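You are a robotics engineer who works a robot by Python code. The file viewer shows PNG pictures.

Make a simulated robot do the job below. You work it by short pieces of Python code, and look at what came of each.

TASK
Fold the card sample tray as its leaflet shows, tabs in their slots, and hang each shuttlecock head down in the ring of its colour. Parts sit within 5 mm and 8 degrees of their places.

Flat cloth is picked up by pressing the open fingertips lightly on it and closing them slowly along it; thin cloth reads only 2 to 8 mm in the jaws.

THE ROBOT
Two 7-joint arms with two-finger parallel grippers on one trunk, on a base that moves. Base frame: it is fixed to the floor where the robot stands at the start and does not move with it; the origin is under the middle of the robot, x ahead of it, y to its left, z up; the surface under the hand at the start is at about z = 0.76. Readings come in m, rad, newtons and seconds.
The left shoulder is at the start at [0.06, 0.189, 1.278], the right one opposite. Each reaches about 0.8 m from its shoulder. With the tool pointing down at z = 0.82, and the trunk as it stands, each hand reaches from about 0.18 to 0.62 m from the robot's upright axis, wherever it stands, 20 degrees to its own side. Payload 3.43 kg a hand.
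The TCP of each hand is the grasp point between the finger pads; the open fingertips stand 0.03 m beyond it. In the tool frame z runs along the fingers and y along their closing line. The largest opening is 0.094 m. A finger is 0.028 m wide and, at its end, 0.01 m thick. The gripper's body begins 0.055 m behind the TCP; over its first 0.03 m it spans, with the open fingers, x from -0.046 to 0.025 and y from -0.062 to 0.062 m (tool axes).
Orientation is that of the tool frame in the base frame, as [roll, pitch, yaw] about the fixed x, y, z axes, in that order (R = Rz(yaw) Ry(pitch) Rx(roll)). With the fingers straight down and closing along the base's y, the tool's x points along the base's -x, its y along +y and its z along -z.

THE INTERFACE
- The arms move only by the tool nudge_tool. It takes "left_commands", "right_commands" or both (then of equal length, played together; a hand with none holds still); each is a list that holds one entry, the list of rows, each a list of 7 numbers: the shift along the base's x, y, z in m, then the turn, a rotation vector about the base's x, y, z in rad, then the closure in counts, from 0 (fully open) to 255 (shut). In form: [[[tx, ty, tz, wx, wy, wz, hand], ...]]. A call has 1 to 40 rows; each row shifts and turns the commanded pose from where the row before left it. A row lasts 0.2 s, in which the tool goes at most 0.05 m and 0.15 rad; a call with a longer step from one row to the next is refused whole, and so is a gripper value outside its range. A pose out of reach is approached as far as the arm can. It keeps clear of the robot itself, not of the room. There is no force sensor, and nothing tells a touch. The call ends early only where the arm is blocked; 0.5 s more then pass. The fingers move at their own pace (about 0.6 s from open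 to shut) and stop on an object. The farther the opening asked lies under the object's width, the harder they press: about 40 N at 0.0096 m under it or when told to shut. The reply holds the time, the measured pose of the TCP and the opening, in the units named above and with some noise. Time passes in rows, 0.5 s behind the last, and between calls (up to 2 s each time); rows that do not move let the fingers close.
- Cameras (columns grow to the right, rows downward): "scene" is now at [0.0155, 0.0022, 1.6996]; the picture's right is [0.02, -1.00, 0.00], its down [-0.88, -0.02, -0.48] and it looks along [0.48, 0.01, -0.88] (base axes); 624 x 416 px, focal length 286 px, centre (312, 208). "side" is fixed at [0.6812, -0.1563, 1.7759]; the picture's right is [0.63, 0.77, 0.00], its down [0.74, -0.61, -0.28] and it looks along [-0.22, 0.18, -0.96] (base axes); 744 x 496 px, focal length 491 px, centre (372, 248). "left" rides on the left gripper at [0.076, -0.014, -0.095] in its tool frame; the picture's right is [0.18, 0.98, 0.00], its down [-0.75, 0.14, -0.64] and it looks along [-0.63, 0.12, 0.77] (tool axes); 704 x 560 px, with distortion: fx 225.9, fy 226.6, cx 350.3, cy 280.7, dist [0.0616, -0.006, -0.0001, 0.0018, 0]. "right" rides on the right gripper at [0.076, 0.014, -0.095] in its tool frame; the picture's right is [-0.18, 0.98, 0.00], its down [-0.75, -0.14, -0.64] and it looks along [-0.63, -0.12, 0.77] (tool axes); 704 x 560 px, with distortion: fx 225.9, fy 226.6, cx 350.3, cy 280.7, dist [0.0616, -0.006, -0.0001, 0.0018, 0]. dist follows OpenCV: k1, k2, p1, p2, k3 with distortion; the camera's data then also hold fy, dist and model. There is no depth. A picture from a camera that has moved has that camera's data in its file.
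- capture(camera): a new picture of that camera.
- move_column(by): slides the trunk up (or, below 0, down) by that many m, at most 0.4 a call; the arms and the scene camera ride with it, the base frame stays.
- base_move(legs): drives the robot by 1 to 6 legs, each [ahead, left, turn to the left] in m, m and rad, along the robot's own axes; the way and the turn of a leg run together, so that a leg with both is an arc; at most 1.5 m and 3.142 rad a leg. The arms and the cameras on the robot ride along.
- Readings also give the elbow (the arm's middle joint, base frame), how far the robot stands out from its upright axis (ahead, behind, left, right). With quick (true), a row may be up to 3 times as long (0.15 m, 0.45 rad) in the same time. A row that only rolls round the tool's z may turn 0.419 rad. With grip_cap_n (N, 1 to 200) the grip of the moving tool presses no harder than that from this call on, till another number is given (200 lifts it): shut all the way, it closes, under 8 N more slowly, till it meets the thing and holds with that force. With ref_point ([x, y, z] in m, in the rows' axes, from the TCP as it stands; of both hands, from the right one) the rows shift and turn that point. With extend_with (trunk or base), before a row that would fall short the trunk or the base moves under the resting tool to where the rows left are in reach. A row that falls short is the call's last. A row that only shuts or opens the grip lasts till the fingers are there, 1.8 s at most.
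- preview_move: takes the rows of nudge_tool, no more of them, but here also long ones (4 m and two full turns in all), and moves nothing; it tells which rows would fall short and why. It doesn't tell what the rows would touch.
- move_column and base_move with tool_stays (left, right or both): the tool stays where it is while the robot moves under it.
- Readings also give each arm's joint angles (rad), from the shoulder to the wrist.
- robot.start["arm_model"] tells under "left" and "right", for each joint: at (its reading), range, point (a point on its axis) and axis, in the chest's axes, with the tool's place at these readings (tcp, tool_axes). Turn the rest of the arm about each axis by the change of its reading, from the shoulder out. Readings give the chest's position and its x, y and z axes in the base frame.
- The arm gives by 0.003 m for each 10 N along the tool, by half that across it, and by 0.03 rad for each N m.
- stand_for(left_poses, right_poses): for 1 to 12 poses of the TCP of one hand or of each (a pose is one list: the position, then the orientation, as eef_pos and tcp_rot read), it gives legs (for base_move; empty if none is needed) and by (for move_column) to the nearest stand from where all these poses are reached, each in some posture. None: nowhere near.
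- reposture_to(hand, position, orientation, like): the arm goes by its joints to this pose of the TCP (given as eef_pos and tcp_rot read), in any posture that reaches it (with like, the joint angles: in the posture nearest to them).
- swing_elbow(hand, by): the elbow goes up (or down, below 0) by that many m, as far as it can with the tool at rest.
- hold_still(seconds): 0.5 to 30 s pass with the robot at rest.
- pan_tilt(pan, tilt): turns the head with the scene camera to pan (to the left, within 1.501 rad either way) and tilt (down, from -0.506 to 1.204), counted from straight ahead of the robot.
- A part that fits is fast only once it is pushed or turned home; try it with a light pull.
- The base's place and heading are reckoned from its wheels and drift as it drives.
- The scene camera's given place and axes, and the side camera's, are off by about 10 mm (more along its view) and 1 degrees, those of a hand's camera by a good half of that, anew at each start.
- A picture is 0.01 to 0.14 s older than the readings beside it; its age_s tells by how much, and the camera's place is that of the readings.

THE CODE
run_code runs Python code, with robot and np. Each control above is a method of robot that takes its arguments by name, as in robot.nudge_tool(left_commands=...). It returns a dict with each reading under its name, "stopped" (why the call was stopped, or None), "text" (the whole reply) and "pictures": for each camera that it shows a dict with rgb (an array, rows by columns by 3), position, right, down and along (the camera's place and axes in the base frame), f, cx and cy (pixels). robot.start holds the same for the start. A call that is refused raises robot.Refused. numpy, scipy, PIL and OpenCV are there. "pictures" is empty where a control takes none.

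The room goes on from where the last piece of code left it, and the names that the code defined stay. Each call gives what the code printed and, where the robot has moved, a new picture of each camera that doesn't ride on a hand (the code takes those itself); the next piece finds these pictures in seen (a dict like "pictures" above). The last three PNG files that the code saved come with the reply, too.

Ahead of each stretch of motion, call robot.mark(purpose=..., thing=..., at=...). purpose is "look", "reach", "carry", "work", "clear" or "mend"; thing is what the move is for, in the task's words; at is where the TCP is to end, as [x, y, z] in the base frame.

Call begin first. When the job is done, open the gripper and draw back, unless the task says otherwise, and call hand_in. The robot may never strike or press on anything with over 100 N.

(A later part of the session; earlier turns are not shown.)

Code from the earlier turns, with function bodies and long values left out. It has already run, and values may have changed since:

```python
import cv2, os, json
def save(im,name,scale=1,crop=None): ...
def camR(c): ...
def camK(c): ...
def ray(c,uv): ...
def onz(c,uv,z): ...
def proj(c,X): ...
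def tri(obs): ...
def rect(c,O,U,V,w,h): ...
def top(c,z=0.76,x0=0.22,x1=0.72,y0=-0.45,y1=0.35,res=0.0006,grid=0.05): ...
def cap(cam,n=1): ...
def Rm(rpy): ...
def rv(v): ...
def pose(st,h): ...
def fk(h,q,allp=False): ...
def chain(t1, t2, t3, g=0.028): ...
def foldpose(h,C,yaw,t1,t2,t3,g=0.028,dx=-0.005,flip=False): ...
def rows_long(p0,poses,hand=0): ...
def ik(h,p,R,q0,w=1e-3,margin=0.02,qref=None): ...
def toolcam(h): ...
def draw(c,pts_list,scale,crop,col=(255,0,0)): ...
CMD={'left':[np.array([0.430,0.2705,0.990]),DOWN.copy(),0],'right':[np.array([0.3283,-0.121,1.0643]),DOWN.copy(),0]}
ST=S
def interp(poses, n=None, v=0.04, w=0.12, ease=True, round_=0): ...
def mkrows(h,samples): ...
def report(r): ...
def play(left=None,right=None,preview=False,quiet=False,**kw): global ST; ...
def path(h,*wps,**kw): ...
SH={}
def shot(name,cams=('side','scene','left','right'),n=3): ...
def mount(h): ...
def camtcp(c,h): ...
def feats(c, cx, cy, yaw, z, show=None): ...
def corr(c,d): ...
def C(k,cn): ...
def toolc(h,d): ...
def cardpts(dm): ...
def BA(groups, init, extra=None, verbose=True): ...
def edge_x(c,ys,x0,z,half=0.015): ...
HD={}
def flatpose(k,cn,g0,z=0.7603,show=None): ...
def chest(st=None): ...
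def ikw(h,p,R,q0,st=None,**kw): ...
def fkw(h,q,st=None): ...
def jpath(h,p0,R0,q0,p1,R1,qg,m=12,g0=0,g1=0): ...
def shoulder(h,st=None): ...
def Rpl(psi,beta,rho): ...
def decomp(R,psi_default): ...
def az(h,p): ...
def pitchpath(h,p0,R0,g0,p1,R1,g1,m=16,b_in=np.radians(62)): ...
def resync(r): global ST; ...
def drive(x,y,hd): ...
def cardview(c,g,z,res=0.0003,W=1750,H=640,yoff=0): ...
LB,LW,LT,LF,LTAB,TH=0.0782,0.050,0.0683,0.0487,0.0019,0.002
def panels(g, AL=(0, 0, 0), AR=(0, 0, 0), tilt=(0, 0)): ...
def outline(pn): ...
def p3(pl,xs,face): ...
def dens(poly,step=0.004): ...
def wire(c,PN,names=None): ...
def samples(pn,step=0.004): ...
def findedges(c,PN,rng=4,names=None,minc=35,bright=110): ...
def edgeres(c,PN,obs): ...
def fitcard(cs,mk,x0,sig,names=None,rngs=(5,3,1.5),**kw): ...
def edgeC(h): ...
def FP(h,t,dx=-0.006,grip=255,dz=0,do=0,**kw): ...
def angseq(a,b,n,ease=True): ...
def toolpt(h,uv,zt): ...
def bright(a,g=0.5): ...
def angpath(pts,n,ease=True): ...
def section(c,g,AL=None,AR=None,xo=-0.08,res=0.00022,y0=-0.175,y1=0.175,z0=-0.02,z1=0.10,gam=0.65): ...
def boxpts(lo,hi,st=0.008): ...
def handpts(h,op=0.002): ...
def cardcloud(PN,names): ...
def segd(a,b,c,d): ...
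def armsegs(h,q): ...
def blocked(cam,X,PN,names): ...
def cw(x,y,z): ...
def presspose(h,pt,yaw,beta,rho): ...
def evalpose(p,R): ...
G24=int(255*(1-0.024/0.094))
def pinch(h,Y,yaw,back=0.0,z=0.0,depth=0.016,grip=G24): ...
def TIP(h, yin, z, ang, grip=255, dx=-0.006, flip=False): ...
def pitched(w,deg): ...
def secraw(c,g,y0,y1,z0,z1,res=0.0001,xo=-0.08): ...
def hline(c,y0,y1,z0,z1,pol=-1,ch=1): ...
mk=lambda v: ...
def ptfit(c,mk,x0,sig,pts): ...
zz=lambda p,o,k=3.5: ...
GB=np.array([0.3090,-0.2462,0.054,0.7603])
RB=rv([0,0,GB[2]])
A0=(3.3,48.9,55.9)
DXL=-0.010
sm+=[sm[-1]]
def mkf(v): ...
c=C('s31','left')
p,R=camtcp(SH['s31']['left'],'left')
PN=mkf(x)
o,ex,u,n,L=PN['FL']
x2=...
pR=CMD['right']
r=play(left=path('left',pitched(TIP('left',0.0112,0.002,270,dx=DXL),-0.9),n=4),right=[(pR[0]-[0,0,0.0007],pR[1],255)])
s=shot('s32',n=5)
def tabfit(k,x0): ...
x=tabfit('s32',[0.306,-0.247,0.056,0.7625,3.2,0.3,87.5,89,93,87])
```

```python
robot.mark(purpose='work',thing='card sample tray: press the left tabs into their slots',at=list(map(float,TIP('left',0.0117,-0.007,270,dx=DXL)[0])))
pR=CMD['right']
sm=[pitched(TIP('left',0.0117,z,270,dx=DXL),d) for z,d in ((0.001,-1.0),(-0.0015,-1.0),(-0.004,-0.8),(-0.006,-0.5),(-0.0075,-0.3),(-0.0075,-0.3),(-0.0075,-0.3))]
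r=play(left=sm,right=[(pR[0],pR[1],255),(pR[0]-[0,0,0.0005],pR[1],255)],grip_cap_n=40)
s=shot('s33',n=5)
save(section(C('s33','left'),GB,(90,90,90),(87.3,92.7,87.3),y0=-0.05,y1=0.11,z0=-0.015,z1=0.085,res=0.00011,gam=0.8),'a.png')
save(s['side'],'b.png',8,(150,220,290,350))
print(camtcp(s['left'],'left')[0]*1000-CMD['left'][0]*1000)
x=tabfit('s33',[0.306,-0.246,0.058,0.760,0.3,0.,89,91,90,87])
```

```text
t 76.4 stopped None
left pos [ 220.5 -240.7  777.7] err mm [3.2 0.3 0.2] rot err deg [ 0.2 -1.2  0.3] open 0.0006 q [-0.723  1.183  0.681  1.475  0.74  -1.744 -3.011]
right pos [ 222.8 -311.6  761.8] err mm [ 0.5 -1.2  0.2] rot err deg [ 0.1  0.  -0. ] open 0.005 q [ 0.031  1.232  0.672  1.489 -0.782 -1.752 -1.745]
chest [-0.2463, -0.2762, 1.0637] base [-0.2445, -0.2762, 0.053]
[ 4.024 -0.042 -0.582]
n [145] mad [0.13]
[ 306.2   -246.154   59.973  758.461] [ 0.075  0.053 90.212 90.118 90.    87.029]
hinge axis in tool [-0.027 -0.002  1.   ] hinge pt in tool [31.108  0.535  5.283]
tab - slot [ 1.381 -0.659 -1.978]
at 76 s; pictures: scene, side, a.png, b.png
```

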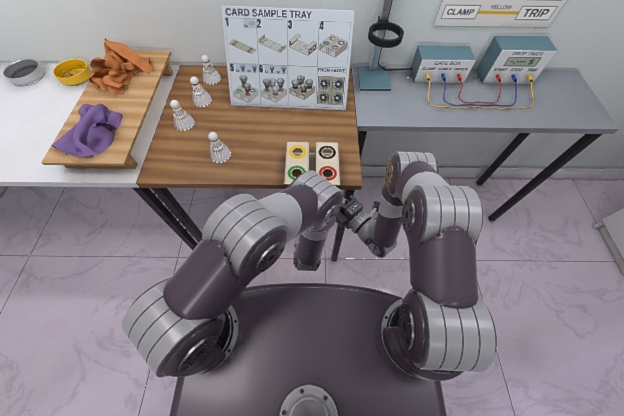

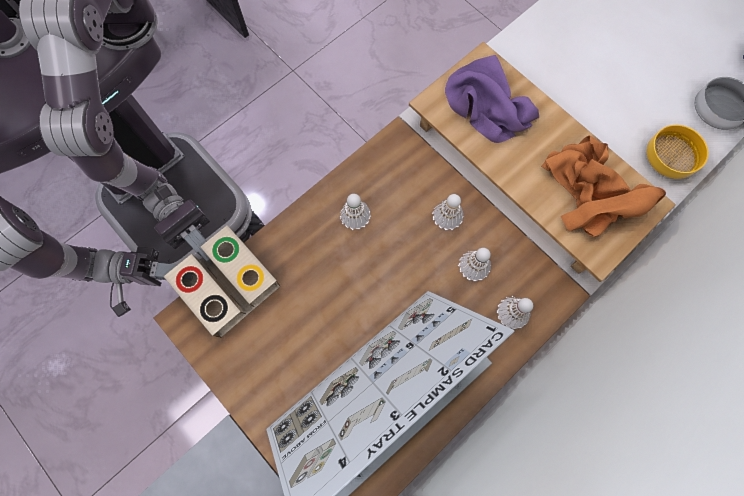

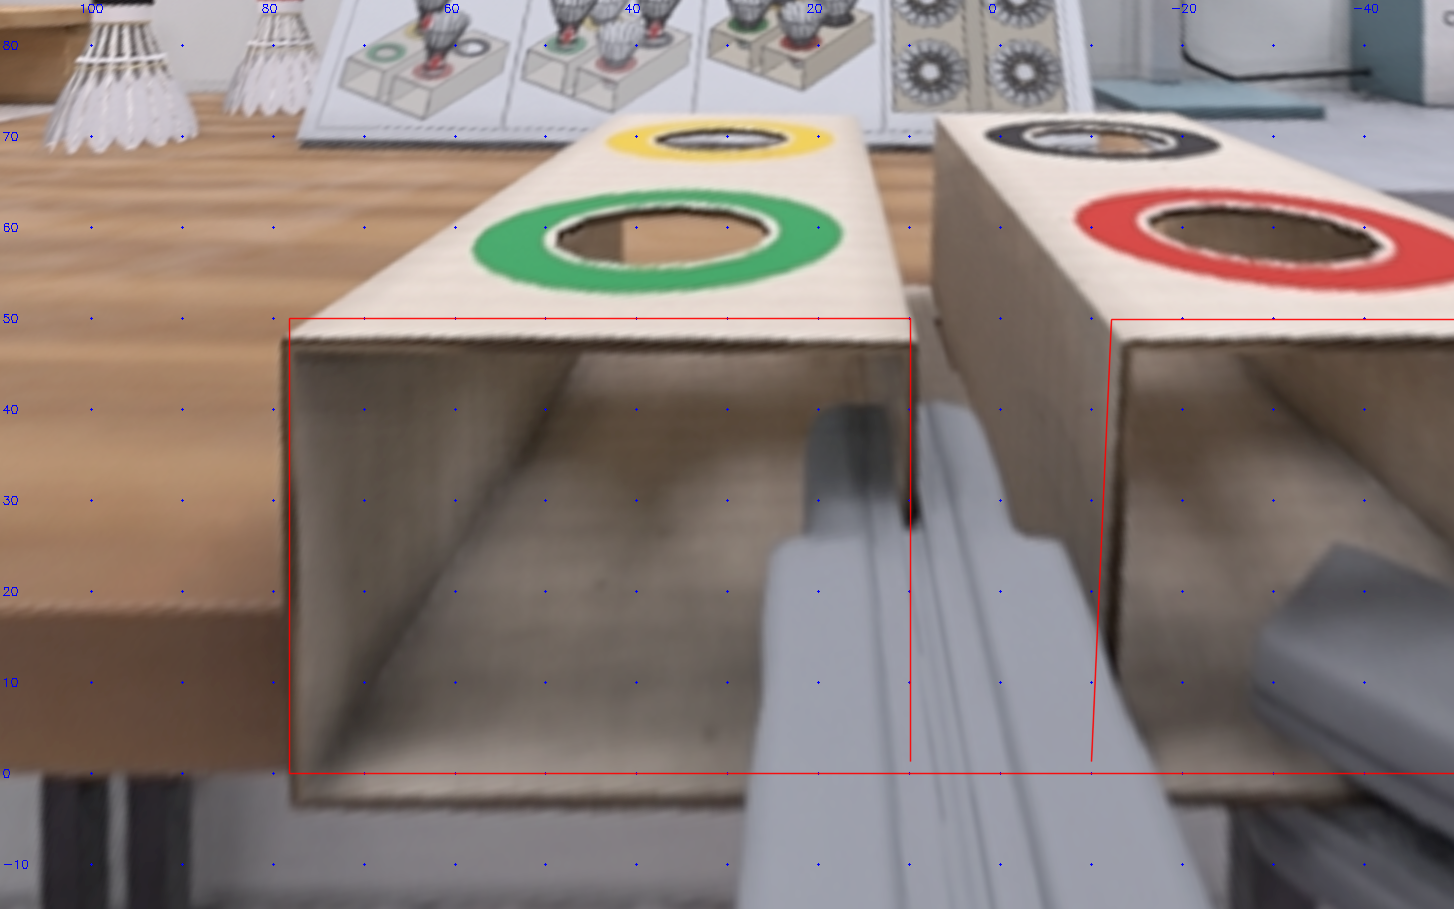

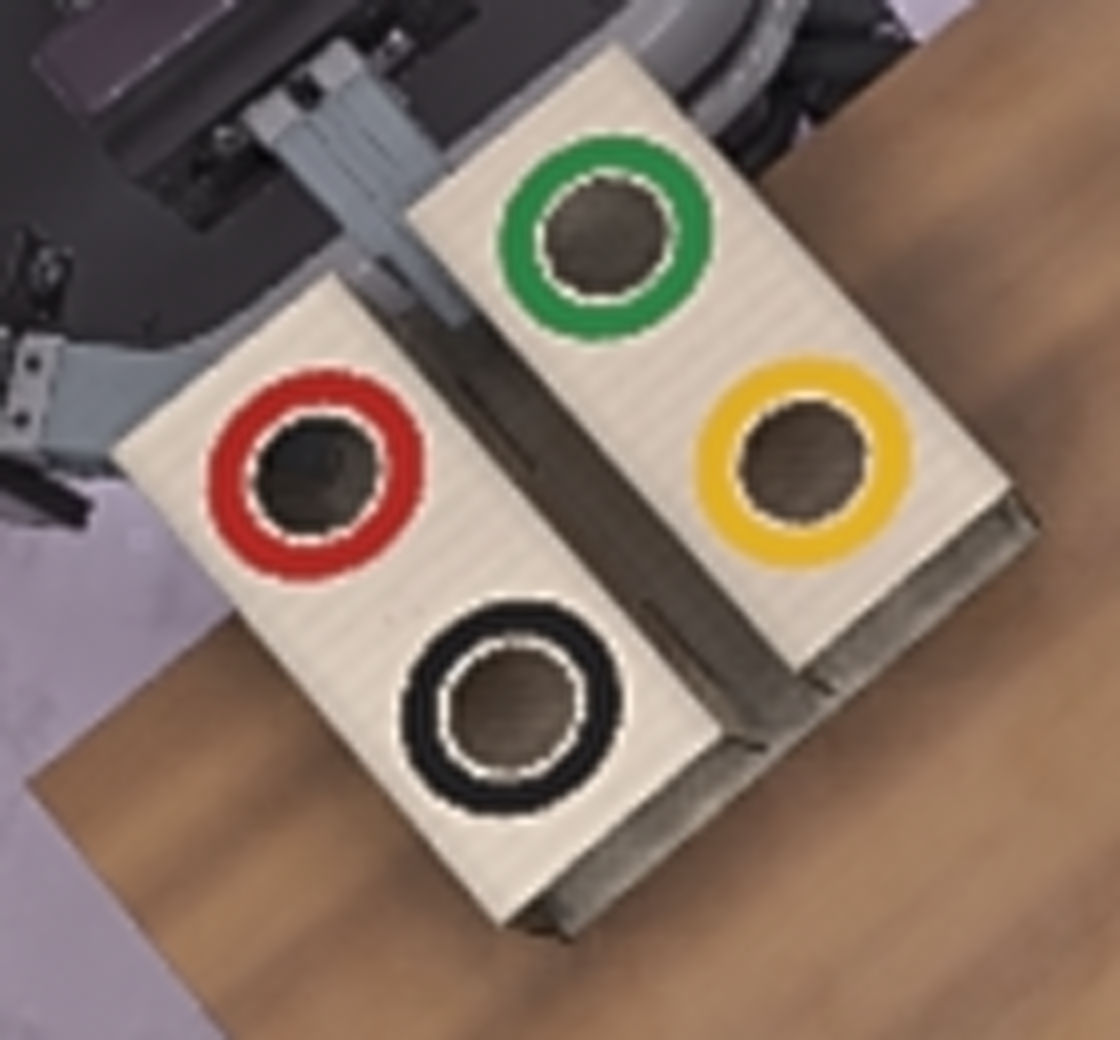

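```python
pR,RR,_=CMD['right']
smL=[pitched(TIP('left',0.0117,z,270,dx=DXL),d) for z,d in ((-0.0092,-0.2),(-0.0092,-0.2),(-0.0092,-0.2),(-0.007,-0.9),(-0.0058,-1.4))]
smR=[(pR,RR,255)]*5+[(pR,RR,G24)]+interp([(pR,RR,G24),(pR-RR[:,2]*0.055,RR,G24)],n=4)
r=play(left=smL,right=smR)
robot.mark(purpose='work',thing='card sample tray: light pull on the left tabs',at=list(map(float,TIP('left',0.0117,0.004,270,dx=DXL)[0])))
r=play(left=path('left',pitched(TIP('left',0.0117,0.004,270,dx=DXL),-1.6),n=4))
s=shot('s34',n=5)
save(section(C('s34','left'),GB,(90,90,90),(87.3,92.7,87.3),y0=-0.05,y1=0.11,z0=-0.015,z1=0.085,res=0.00011,gam=0.8),'a.png')
x=tabfit('s34',[0.306,-0.246,0.058,0.768,0.,0.,90,90,90,87])
for d in (0.03,0.05,0.07): play(left=path('left',pitched(TIP('left',0.0117,0.004,270,dx=DXL+d),-1.6),n=4),preview=True)
```

```text
t 79.5 stopped None
left pos [ 219.1 -240.6  779.1] err mm [ 1.8  0.4 -0.1] rot err deg [ 0.1 -0.1  0.3] open 0.0006 q [-0.724  1.18   0.682  1.477  0.744 -1.747 -3.007]
right pos [ 184.9 -349.9  759.8] err mm [ 1.4 -0.5 -1.8] rot err deg [0.2 0.1 0. ] open 0.0238 q [ 0.204  1.216  0.749  1.534 -0.972 -1.78  -1.864]
chest [-0.2447, -0.277, 1.0634] base [-0.2445, -0.2762, 0.053]
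t 80.6 stopped None
left pos [ 219.6 -241.8  788.7] err mm [ 2.3 -0.8 -0.3] rot err deg [0.1 0.1 0.2] open 0.0006 q [-0.724  1.141  0.688  1.51   0.742 -1.747 -3.009]
right pos [ 185.  -349.9  759.8] err mm [ 1.5 -0.5 -1.8] rot err deg [0.2 0.1 0. ] open 0.0238 q [ 0.204  1.216  0.749  1.534 -0.972 -1.78  -1.864]
chest [-0.2447, -0.277, 1.0634] base [-0.2445, -0.2762, 0.053]
n [147] mad [0.14]
[ 304.657 -245.528   58.709  768.8  ] [ 0.245  0.117 90.301 89.993 90.    86.887]
hinge axis in tool [-0.027 -0.001  1.   ] hinge pt in tool [31.121  0.573  5.264]
tab - slot [ 1.381 -0.868 -1.938]
PREVIEW 4 every row is in reach
PREVIEW 4 left hand would fall short: row 3, 4 (row 3: joint 7 at its end (1 is at the shoulder); short by 0.006 m and 0.0 rad; another posture of the arm reaches the last pose; with extend_with the robot looks for a place from which the rows are in reach)
PREVIEW 4 left hand would fall short: row 3, 4 (row 3: joint 7 at its end (1 is at the shoulder); short by 0.023 m and 0.0 rad; another posture of the arm reaches the last pose; with extend_with the robot looks for a place from which the rows are in reach)
at 81 s; pictures: scene, side, a.png
```

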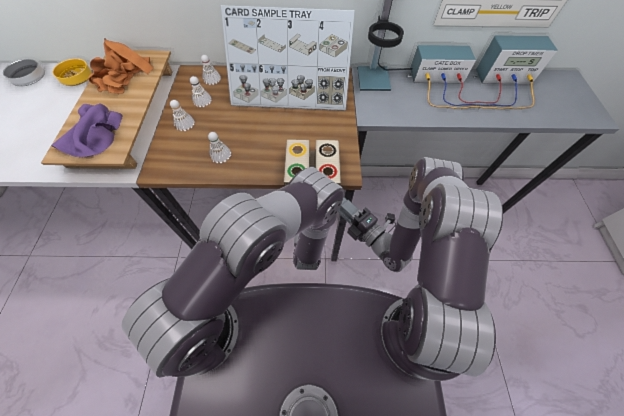

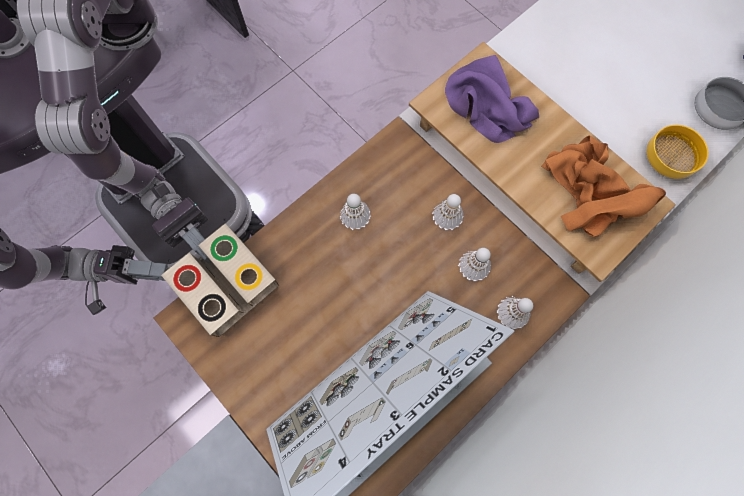

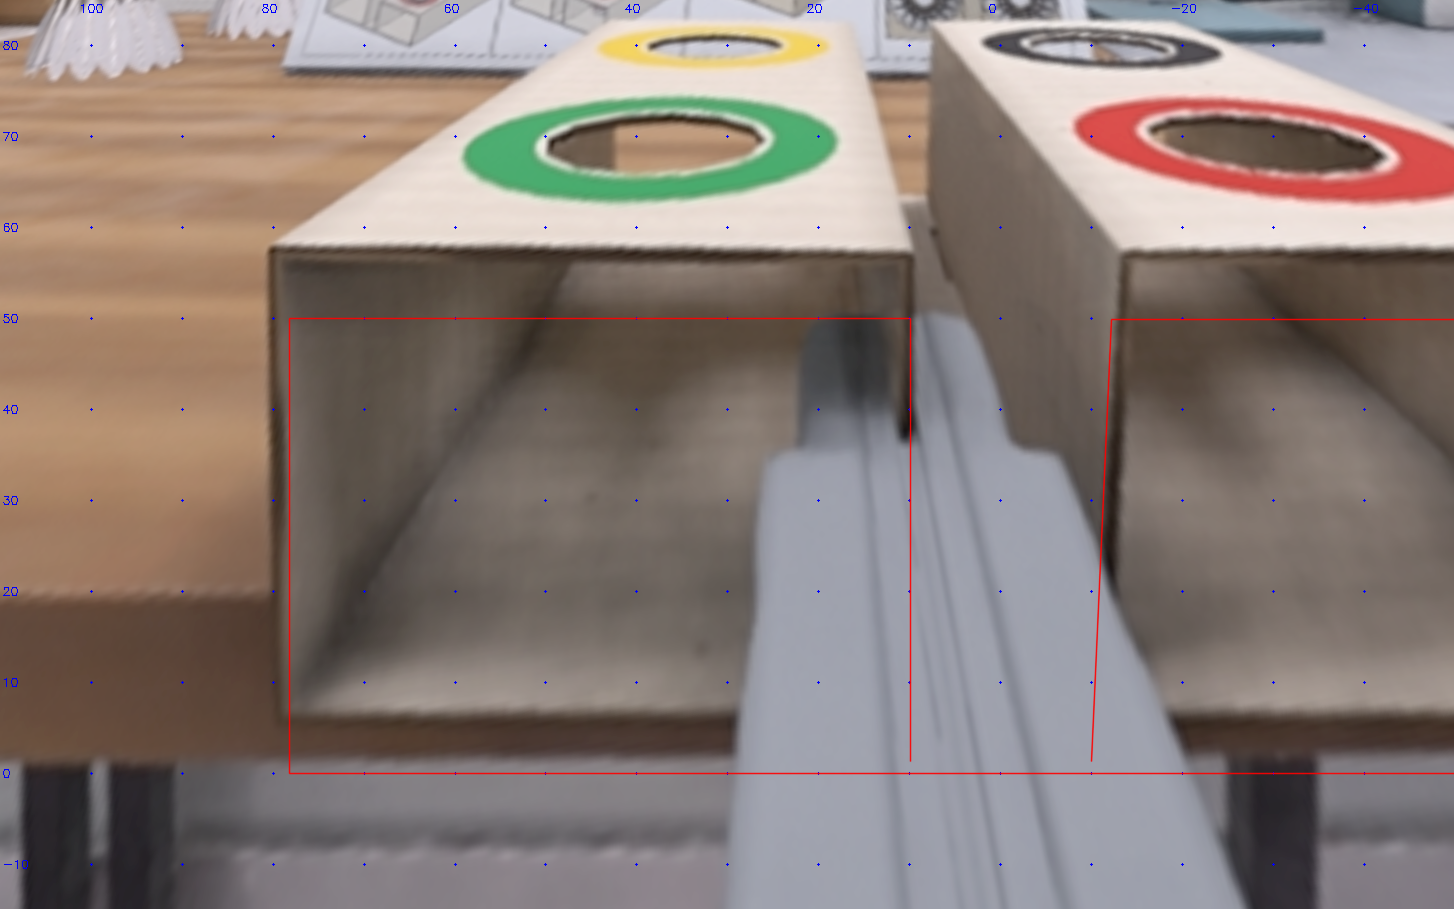

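```python
dd=0.042
W=lambda z,d,grip=255,pit=-1.55:pitched(TIP('left',0.0117,z,270,dx=DXL+d,grip=grip),pit)
robot.mark(purpose='carry',thing='card sample tray: set it wholly on the table',at=list(map(float,W(-0.005,dd)[0])))
r=play(left=path('left',W(0.003,0.03),W(-0.001,dd),W(-0.0056,dd),n=7,round_=1))
G8=int(255*(1-0.008/0.094))
if r:
    robot.mark(purpose='clear',thing='card sample tray',at=list(map(float,W(-0.003,dd-0.045)[0])))
    r=play(left=[W(-0.0056,dd,G8)]*2+interp([W(-0.0056,dd,G8),W(-0.003,dd-0.045,G8)],n=4))
    s=shot('s35',n=5)
    GB=np.array([0.3080+dd,-0.2440,0.058,0.7603]);RB=rv([0,0,GB[2]]);CB=np.array([GB[0],GB[1],GB[3]])
    save(section(C('s35','left'),GB,(90,90,90),(87.3,92.7,87.3),y0=-0.09,y1=0.09,z0=-0.015,z1=0.085,res=0.00012,gam=0.8),'a.png')
    save(s['side'],'b.png',8,(160,230,300,360))
    mk2=lambda v:panels(v[:4],(v[4],180-v[4],v[4]),(v[5],180-v[5],v[5]))
    for cn in ('left','side'):
        x=fitcard([C('s35',cn)],mk2,[GB[0]+(0.006 if cn=='side' else 0),GB[1]+(0.003 if cn=='side' else 0),0.058,0.7603,89,87],[.003,.003,.01,.002,2,2],names=['TL','TR'],minc=25);print(cn,x[:4]*1000,x[4:])
```

```text
PREVIEW 7 left hand would fall short: row 7 (row 7: joint 3, 7 at its end (1 is at the shoulder); short by 0.005 m and 0.017 rad; another posture of the arm reaches the last pose; with extend_with the robot looks for a place from which the rows are in reach)
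at 81 s; pictures: scene, side
```

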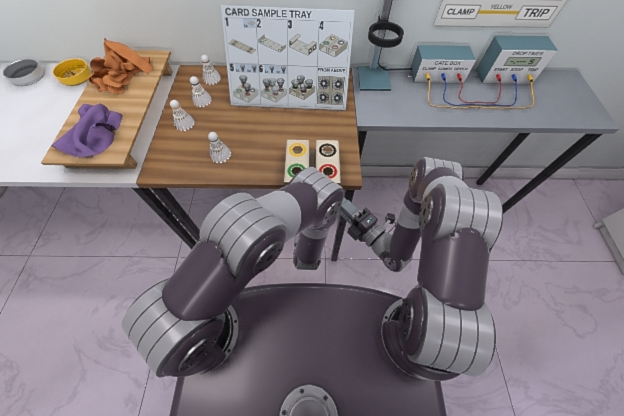

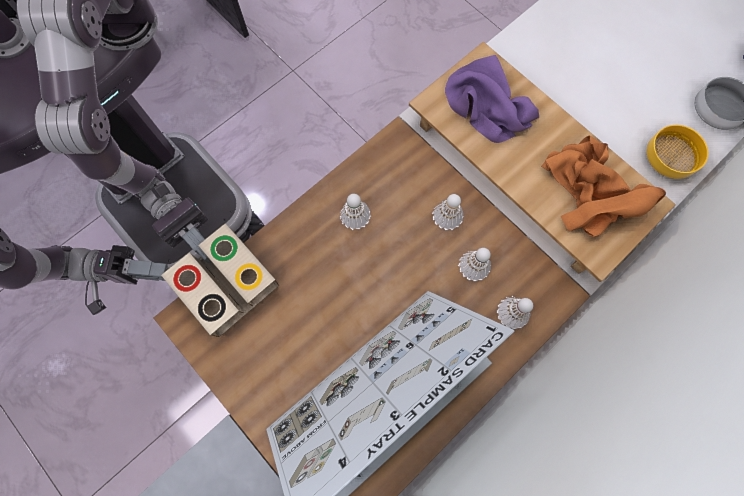

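```python
def W(z,d,grip=255,pit=-1.55,ang=270,yaw=0,dy=0):
    p,R,g=pitched(TIP('left',0.0117+dy,z,ang,dx=DXL+d,grip=grip),pit);return (p,rv([0,0,np.radians(yaw)])@R,g)
for dd,ang,yaw,dy in [(0.036,270,0,0),(0.04,269.5,0,0),(0.042,269.5,0,0),(0.042,270,3,0),(0.042,270,-3,0),(0.042,270,0,0.02),(0.042,270,0,-0.02),(0.05,269.3,0,0)]:
    print(dd,ang,yaw,dy,end=' ');k=dict(ang=ang,yaw=yaw,dy=dy)
    play(left=path('left',W(0.003,0.03,**k),W(-0.001,dd,**k),W(-0.0056,dd,**k),n=7,round_=1),preview=True)
```

```text
0.036 270 0 0 PREVIEW 7 every row is in reach
0.04 269.5 0 0 PREVIEW 7 every row is in reach
0.042 269.5 0 0 PREVIEW 7 every row is in reach
0.042 270 3 0 PREVIEW 7 left hand would fall short: row 6 (row 6: joint 7 at its end (1 is at the shoulder); short by 0.006 m and 0.0 rad; another posture of the arm reaches the last pose; with extend_with the robot looks for a place from which the rows are in reach)
0.042 270 -3 0 PREVIEW 7 left hand would fall short: row 7 (row 7: joint 3, 7 at its end (1 is at the shoulder); short by 0.005 m and 0.017 rad; another posture of the arm reaches the last pose; with extend_with the robot looks for a place from which the rows are in reach)
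0.042 270 0 0.02 PREVIEW 7 every row is in reach
0.042 270 0 -0.02 PREVIEW 7 left hand would fall short: row 5, 6 (row 5: joint 7 at its end (1 is at the shoulder); short by 0.008 m and 0.0 rad; another posture of the arm reaches the last pose; with extend_with the robot looks for a place from which the rows are in reach)
0.05 269.3 0 0 PREVIEW 7 left hand would fall short: row 6 (row 6: joint 7 at its end (1 is at the shoulder); short by 0.006 m and 0.0 rad; another posture of the arm reaches the last pose; with extend_with the robot looks for a place from which the rows are in reach)
at 81 s; pictures: scene, side
```

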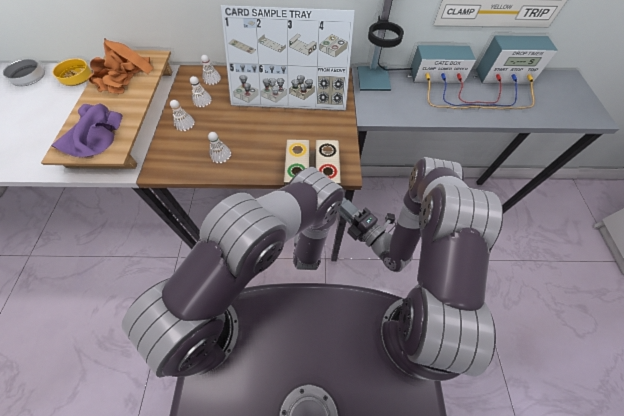

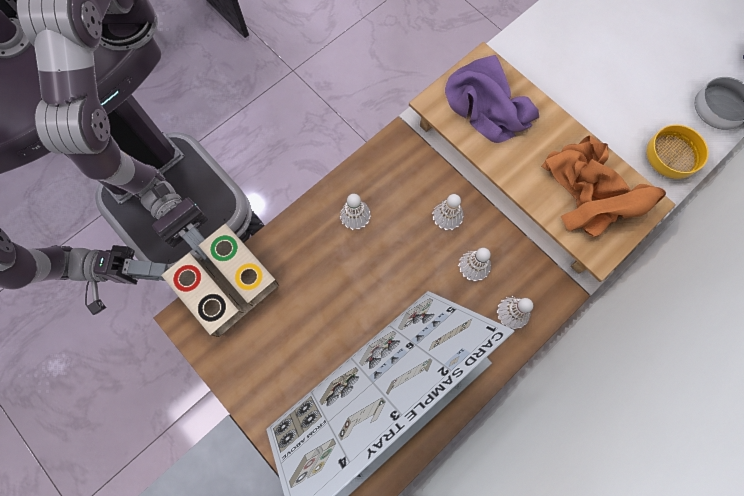

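```python
dd=0.042;k=dict(ang=269.8,dy=0.02)
robot.mark(purpose='carry',thing='card sample tray: set it wholly on the table',at=list(map(float,W(-0.005,dd,**k)[0])))
r=play(left=path('left',W(0.003,0.03,ang=269.8,dy=0.016),W(0.0,dd,**k),W(-0.005,dd,**k),n=7,round_=1))
G8=int(255*(1-0.008/0.094))
if r:
    robot.mark(purpose='clear',thing='card sample tray',at=list(map(float,W(-0.003,dd-0.045,**k)[0])))
    r=play(left=[W(-0.005,dd,G8,**k)]*2+interp([W(-0.005,dd,G8,**k),W(-0.003,dd-0.045,G8,**k)],n=4))
    s=shot('s35',n=5)
    GB=np.array([0.3080+dd-0.001,-0.2440+0.02,0.058,0.7603]);RB=rv([0,0,GB[2]]);CB=np.array([GB[0],GB[1],GB[3]])
    save(section(C('s35','left'),GB,(90,90,90),(87.3,92.7,87.3),y0=-0.09,y1=0.09,z0=-0.015,z1=0.085,res=0.00012,gam=0.8),'a.png')
    save(s['side'],'b.png',8,(160,225,300,355))
    mk2=lambda v:panels(v[:4],(v[4],180-v[4],v[4]),(v[5],180-v[5],v[5]))
    for cn in ('left','side'):
        x=fitcard([C('s35',cn)],mk2,[GB[0]+(0.006 if cn=='side' else 0),GB[1]+(0.003 if cn=='side' else 0),0.058,0.7603,89,87],[.003,.003,.01,.002,2,2],names=['TL','TR'],minc=25);print(cn,x[:4]*1000,x[4:])
```

```text
t 82.4 stopped None
left pos [ 261.3 -218.8  779. ] err mm [ 3.1 -0.1 -1. ] rot err deg [ 0.3 -0.1  0.2] open 0.0006 q [-0.579  1.395  0.211  1.749  0.599 -1.777 -3.023]
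right pos [ 185.  -349.8  759.8] err mm [ 1.5 -0.4 -1.8] rot err deg [0.2 0.1 0. ] open 0.0238 q [ 0.204  1.197  0.752  1.552 -0.972 -1.782 -1.866]
chest [-0.2453, -0.2766, 1.0593] base [-0.2445, -0.2762, 0.053]
t 84.0 stopped None
left pos [ 216.9 -221.7  781.7] err mm [ 3.7 -0.6 -0.3] rot err deg [0.3 0.2 0.2] open 0.0076 q [-0.672  1.45   0.105  1.948  0.714 -1.876 -2.909]
right pos [ 185.  -349.9  759.8] err mm [ 1.5 -0.5 -1.8] rot err deg [0.2 0.1 0. ] open 0.0238 q [ 0.204  1.183  0.754  1.566 -0.972 -1.782 -1.868]
chest [-0.2442, -0.2776, 1.0544] base [-0.2445, -0.2762, 0.053]
n [145] mad [0.16]
left [ 345.083 -224.938   59.224  758.375] [89.144 87.831]
n [164] mad [0.09]
side [ 354.371 -222.023   58.563  761.685] [89.106 86.899]
at 84 s; pictures: scene, side, a.png, b.png
```

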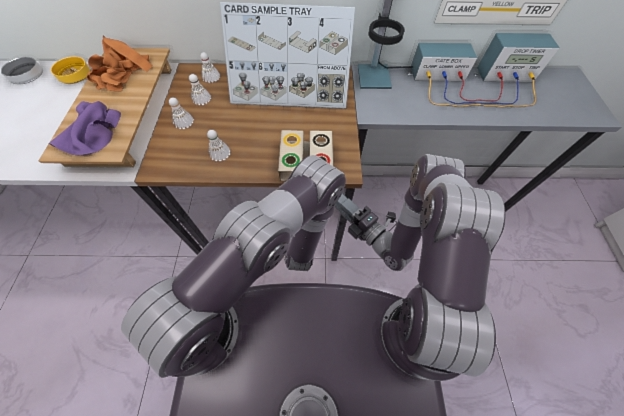

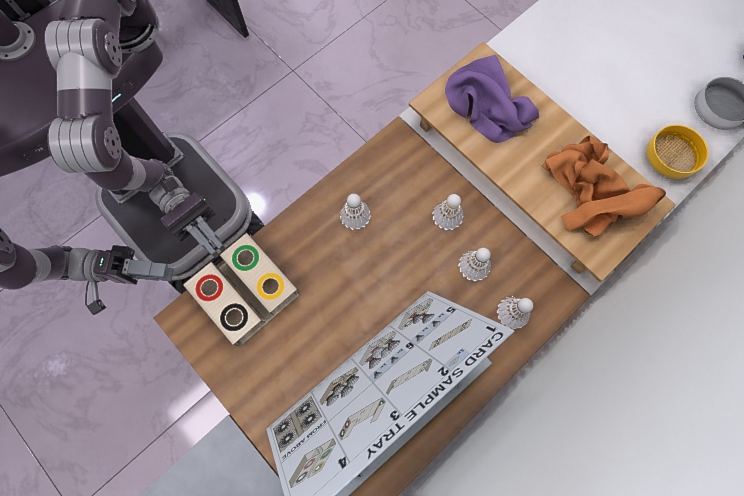

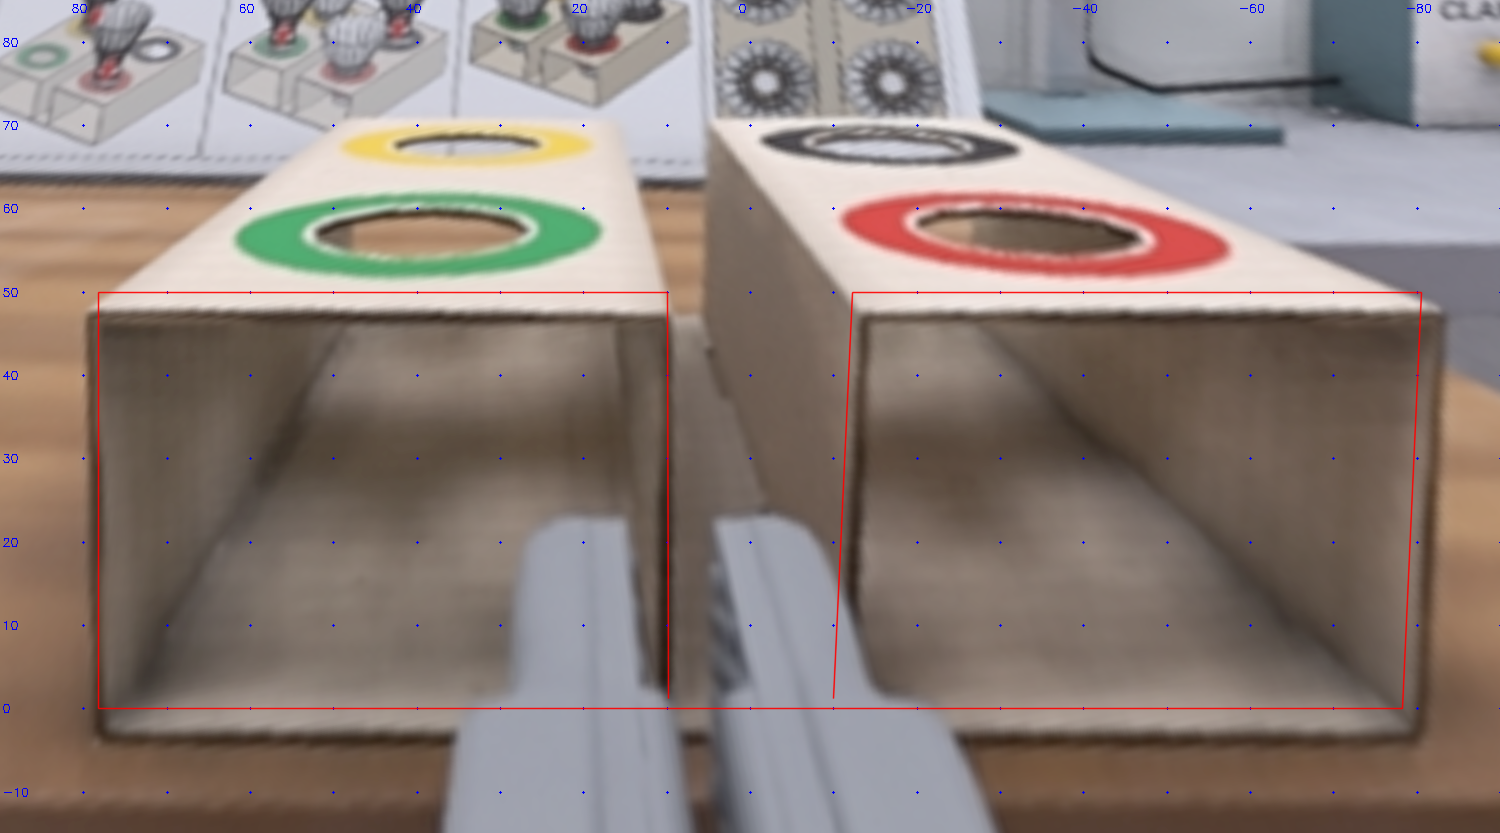

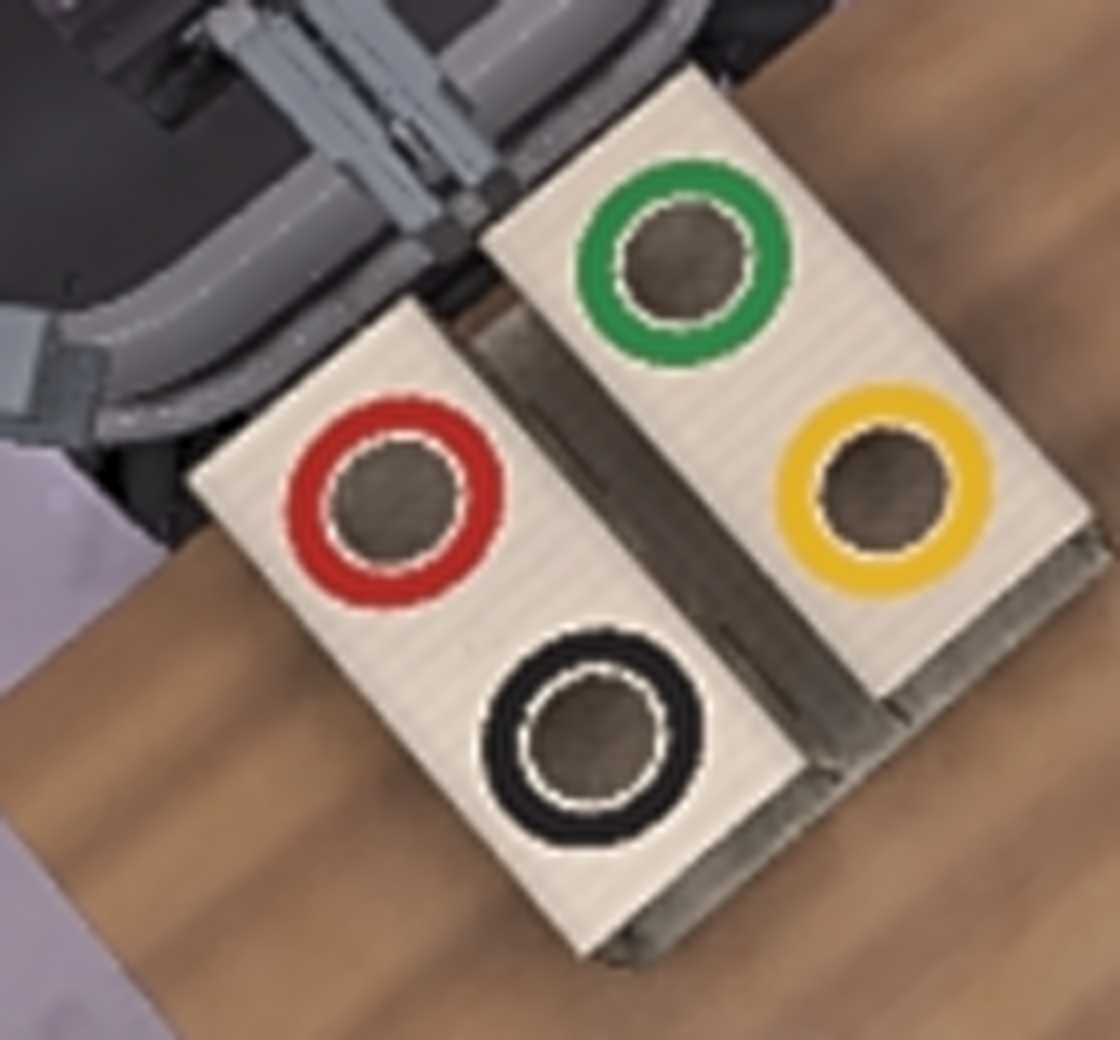

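```python
def profile(c,axis_xy,z0=0.75,z1=0.87,half=0.05,res=0.00015):
    d=np.array([*axis_xy,0])-np.array([*c['position'][:2],0]);d/=np.linalg.norm(d);rt=np.array([d[1],-d[0],0])
    W_,H_=int(2*half/res),int((z1-z0)/res);a=rect(c,np.array([*axis_xy,z1])-rt*half,rt*res,[0,0,-res],W_,H_).copy()
    for z in np.arange(z0,z1,0.01):
        i=int(round((z1-z)/res));cv2.putText(a,'%d'%round(z*1000),(2,i+4),0,0.4,(0,0,255),1)
        for r_ in np.arange(-half,half,0.01): cv2.drawMarker(a,(int(round((r_+half)/res)),i),(255,0,0),0,4,1)
    return a
save(np.hstack([profile(C(k,'left'),(0.3575,0.0585)) for k in ('s12','s30')]),'a.png')
save(np.hstack([profile(C('s9','left'),(0.492,0.220)),profile(C('s0','right'),(0.363,0.061))]),'b.png')
```

```text
at 84 s; pictures: a.png, b.png
```

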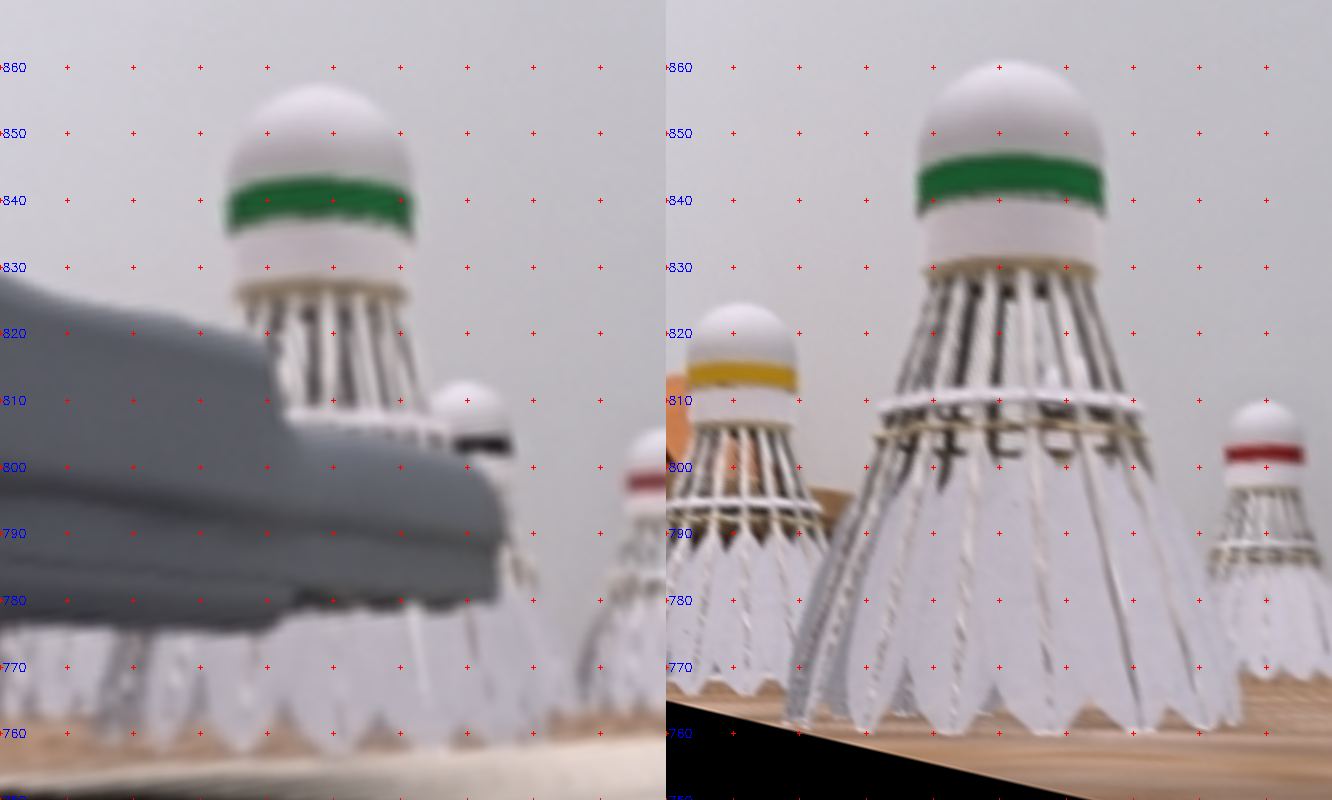

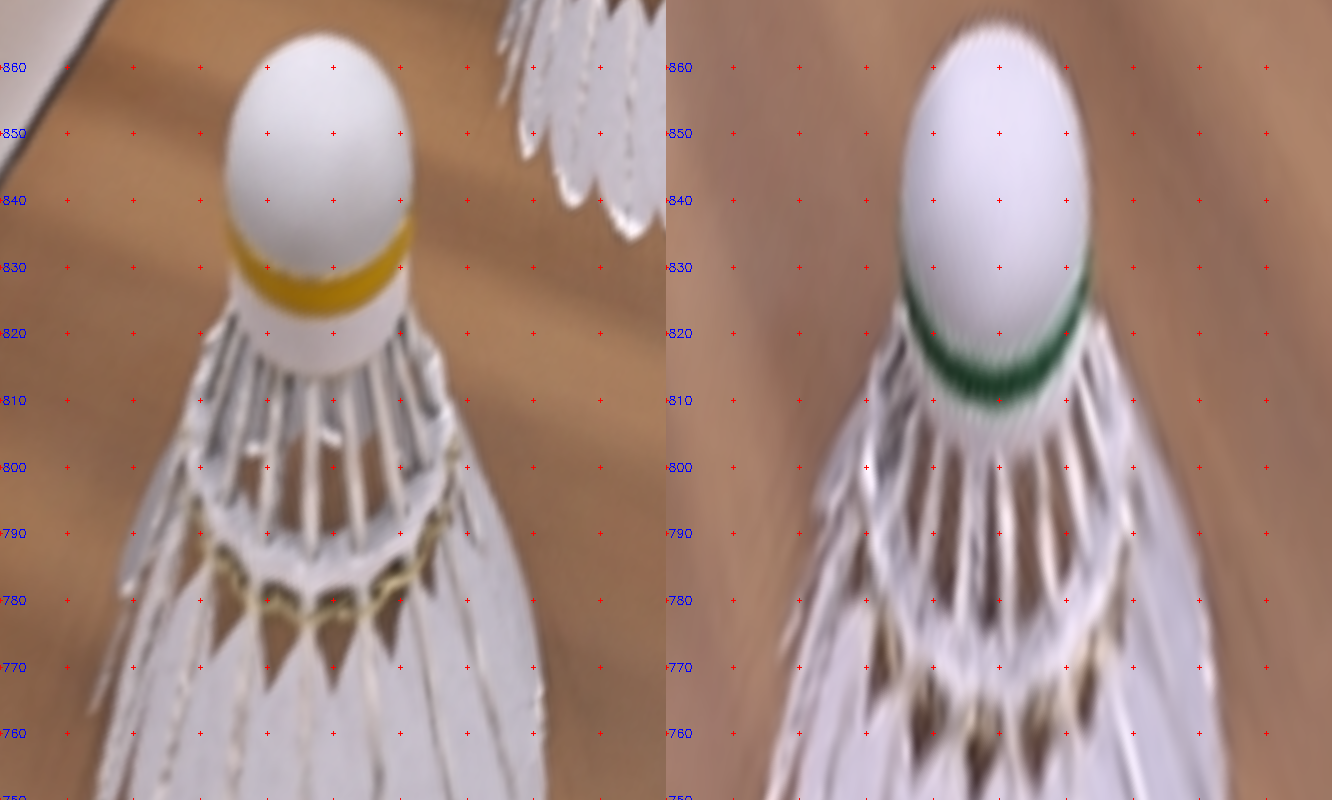

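```python
SL,SC,SRIM=0.0965,0.067,0.034   # length, rim to cork end, rim radius
ZTAB=0.7593
SHU={n:np.array([HD[n][0]-0.0057,HD[n][1]-0.0028]) for n in HD}
TRAY=np.array([0.3487,-0.2248,0.0586,0.7603])
RING={'yellow':(0.04,0.0448),'green':(-0.04,0.0448),'red':(-0.04,-0.0465),'black':(0.04,-0.0465)}
def ringpt(n,T=None):
    T=TRAY if T is None else T;return np.array([T[0],T[1],T[3]+0.051])+rv([0,0,T[2]])@np.array([*RING[n],0])
def fake(bx,by,hd,z): return {'robot x, y, heading':[bx,by,hd],'chest position':[bx,by,z]}
def pickpose(xy,beta,st=None,back=0.0,up=0.0,zc=None):
    d=np.array(xy)-shoulder('left',st)[:2];R=Rpl(np.arctan2(d[1],d[0]),np.radians(beta),0)
    return np.array([*xy,(ZTAB+SC if zc is None else zc)+up])-R[:,2]*(0.03+back),R
def robR(st=None): return chest(st)[1]
def robP(x,y,z,st=None):
    c,Rc=chest(st);p=c+Rc@np.array([x,y,0]);p[2]=z;return p
HO=(0.39,0.03,0.975)
def hoL(beta,st=None):
    R=robR(st)@rv([-np.pi/2,0,0])@Rpl(0,np.radians(beta),0);return robP(*HO,st)-R[:,2]*0.03,R
GAM=25;RD=0.012
def rimpose(rim,R,back=0.0): return np.array(rim)-R[:,2]*(0.03-RD+back),R
def hoR(st=None,back=0.0):
    R=robR(st)@rv([np.pi/2,0,0])@Rpl(0,np.radians(GAM),0);return rimpose(robP(HO[0],HO[1]-SC-back,HO[2],st),R)
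def placepose(n,h=0.056,yaw=0): return rimpose(ringpt(n)+[0,0,h],Rpl(TRAY[2]+yaw,np.radians(GAM),0))
for bx,by,z in [(0.02,-0.03,1.18),(0.02,-0.01,1.21),(0.04,-0.02,1.23)]:
    st=fake(bx,by,0.053,z);print('stand',bx,by,z)
    for n,b in (('yellow',35),('red',35),('green',25),('black',35)):
        q,e1,e2=ikw('left',*pickpose(SHU[n],b,st),[0,0.8,0.5,1.6,0,-0.3,0],st);print(' pick',n,q,round(e1,3),round(e2,3))
    q,e1,e2=ikw('left',*hoL(35,st),[0,0.8,0.5,1.6,-1,-1.3,1.3],st);print(' hoL',q,round(e1,3),round(e2,3))
    q,e1,e2=ikw('right',*hoR(st),[0,0.8,0.5,1.6,-1,-1.3,-1.3],st);print(' hoR',q,round(e1,3),round(e2,3),hoR(st)[1][:,0],np.degrees(decomp(hoR(st)[1],0)))
    for n in RING:
        q,e1,e2=ikw('right',*placepose(n),[0,0.8,0.5,1.6,0,-0.3,0],st);print(' place',n,q,round(e1,3),round(e2,3))
print(np.degrees(decomp(hoL(35,st)[1],0)),hoL(35,st)[1][:,0])
```

```text
stand 0.02 -0.03 1.18
 pick yellow [ 0.081  0.727  0.683  1.787 -0.002 -0.665  0.   ] 0.0 0.0
 pick red [-0.024  1.387  0.114  0.864  0.006  0.169 -0.007] 0.0 0.0
 pick green [-0.393  0.592  0.789  2.048 -0.003 -0.722  0.001] 0.0 0.0
 pick black [-0.007  0.95   0.452  1.433 -0.004 -0.302  0.003] 0.0 0.0
 hoL [ 0.172  0.846  0.814  1.883 -1.163 -1.738  1.205] 0.0 0.0
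 hoR [ 0.206  1.049  0.419  2.01  -1.353 -1.645  1.244] 0.0 0.0 [-0.927  0.374 -0.   ] [68.037 90.    90.   ]
 place yellow [-0.106  0.489  0.746  2.142  0.069 -0.669  0.037] 0.0 0.0
 place green [-0.17   0.444  0.925  2.289  0.085 -0.948  0.099] 0.0 0.0
 place red [ 0.506  0.453  0.877  2.268 -0.275 -0.86  -0.289] 0.0 0.0
 place black [ 0.325  0.503  0.72   2.121 -0.234 -0.629 -0.112] 0.0 0.0
stand 0.02 -0.01 1.21
 pick yellow [ 0.034  0.825  0.701  1.713 -0.002 -0.706  0.   ] 0.0 0.0
 pick red [-0.054  1.496  0.082  0.787  0.006  0.167 -0.007] 0.0 0.0
 pick green [-0.454  0.701  0.806  1.94  -0.003 -0.74   0.001] 0.0 0.0
 pick black [-0.044  1.041  0.453  1.37  -0.004 -0.331  0.003] 0.0 0.0
 hoL [ 0.172  0.957  0.82   1.784 -1.165 -1.744  1.19 ] 0.0 0.0
 hoR [ 0.206  1.146  0.429  1.918 -1.354 -1.648  1.229] 0.0 0.0 [-0.927  0.374 -0.   ] [68.037 90.    90.   ]
 place yellow [-0.01   0.588  0.797  2.055  0.003 -0.733  0.001] 0.0 0.0
 place green [-0.012  0.556  0.991  2.175  0.004 -1.014  0.004] 0.0 0.0
 place red [ 0.624  0.564  0.907  2.144 -0.332 -0.861 -0.363] 0.0 0.0
 place black [ 0.412  0.61   0.748  2.022 -0.282 -0.659 -0.158] 0.0 0.0
stand 0.04 -0.02 1.23
 pick yellow [ 0.063  0.872  0.745  1.697 -0.002 -0.782  0.   ] 0.0 0.0
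 pick red [-0.039  1.462  0.144  0.862  0.016  0.064 -0.017] 0.0 0.0
 pick green [-0.449  0.761  0.868  1.912 -0.003 -0.835  0.   ] 0.0 0.0
 pick black [-0.025  1.061  0.491  1.389 -0.003 -0.409  0.002] 0.0 0.0
 hoL [ 0.172  1.031  0.816  1.718 -1.166 -1.746  1.185] 0.0 0.0
 hoR [ 0.207  1.213  0.428  1.857 -1.355 -1.649  1.224] 0.0 0.0 [-0.927  0.374 -0.   ] [68.037 90.    90.   ]
 place yellow [-0.07   0.647  0.861  2.025  0.038 -0.826  0.033] 0.0 0.0
 place green [-0.119  0.633  1.073  2.107  0.054 -1.104  0.079] 0.0 0.0
 place red [ 0.642  0.631  0.997  2.091 -0.316 -0.957 -0.416] 0.0 0.0
 place black [ 0.4    0.659  0.821  2.001 -0.244 -0.758 -0.193] 0.0 0.0
[-51.963  90.    -90.   ] [-0.788 -0.616 -0.   ]
at 84 s; pictures: none, as the robot has not moved
```

```python
BX,BY,BZ=0.02,-0.02,1.19
STF=fake(BX,BY,0.053,BZ)
robot.mark(purpose='reach',thing='yellow shuttlecock',at=list(map(float,pickpose(SHU['yellow'],35,STF)[0])))
r=robot.move_column(by=round(BZ-ST['chest position'][2],3));resync(r);report(r)
def tonow(w,st):
    c1,R1=chest(st);c0,R0=chest();p=c0+R0@R1.T@(w[0]-c1);p[2]=w[0][2];return p,R0@R1.T@w[1]
GL=int(255*(1-0.050/0.094));GRO=int(255*(1-0.088/0.094))
tl=tonow(pickpose(SHU['yellow'],35,STF,back=0.05,up=0.035),STF);tr=tonow(hoR(STF,back=0.05),STF)
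p0,R0,g0=CMD['left'];a0,b0,r0=decomp(R0,0);print(np.degrees([a0,b0,r0]))
a1,b1,r1=decomp(tl[1],0)
if r0<0: r0+=2*np.pi
wl=[]
for t in np.linspace(0,1,25)[1:]:
    wl.append((p0+(tl[0]-p0)*t,Rpl(a0+(a1-a0)*t,b0+(b1-b0)*t,r0+(r1-r0)*t),g0+(GL-g0)*t))
r=play(left=path('left',*wl,n=26),right=path('right',(*tr,GRO),n=12))
```

```text
t 86.3 stopped None
left pos [ 216.2 -219.4  916.9] err mm [-0.1  0.1  0.3] rot err deg [-0. -0.  0.] open 0.0076 q [-0.672  1.433  0.129  1.941  0.714 -1.876 -2.909]
right pos [ 185.5 -350.4  894.9] err mm [-0.2 -0.   0. ] rot err deg [-0.  -0.  -0.1] open 0.0238 q [ 0.204  1.169  0.771  1.559 -0.972 -1.78  -1.864]
chest [-0.2444, -0.2769, 1.1885] base [-0.2445, -0.2762, 0.053]
[   3.258   91.506 -179.843]
Traceback (most recent call last):
  File "code65", line 16, in <module>
    r=play(left=path('left',*wl,n=26),right=path('right',(*tr,GRO),n=12))
  File "code9", line 43, in play
    r=robot.nudge_tool(**args,**kw);ST=r
Refused: row 2 steps farther than a row can; nothing moved
at 86 s; pictures: scene, side
```

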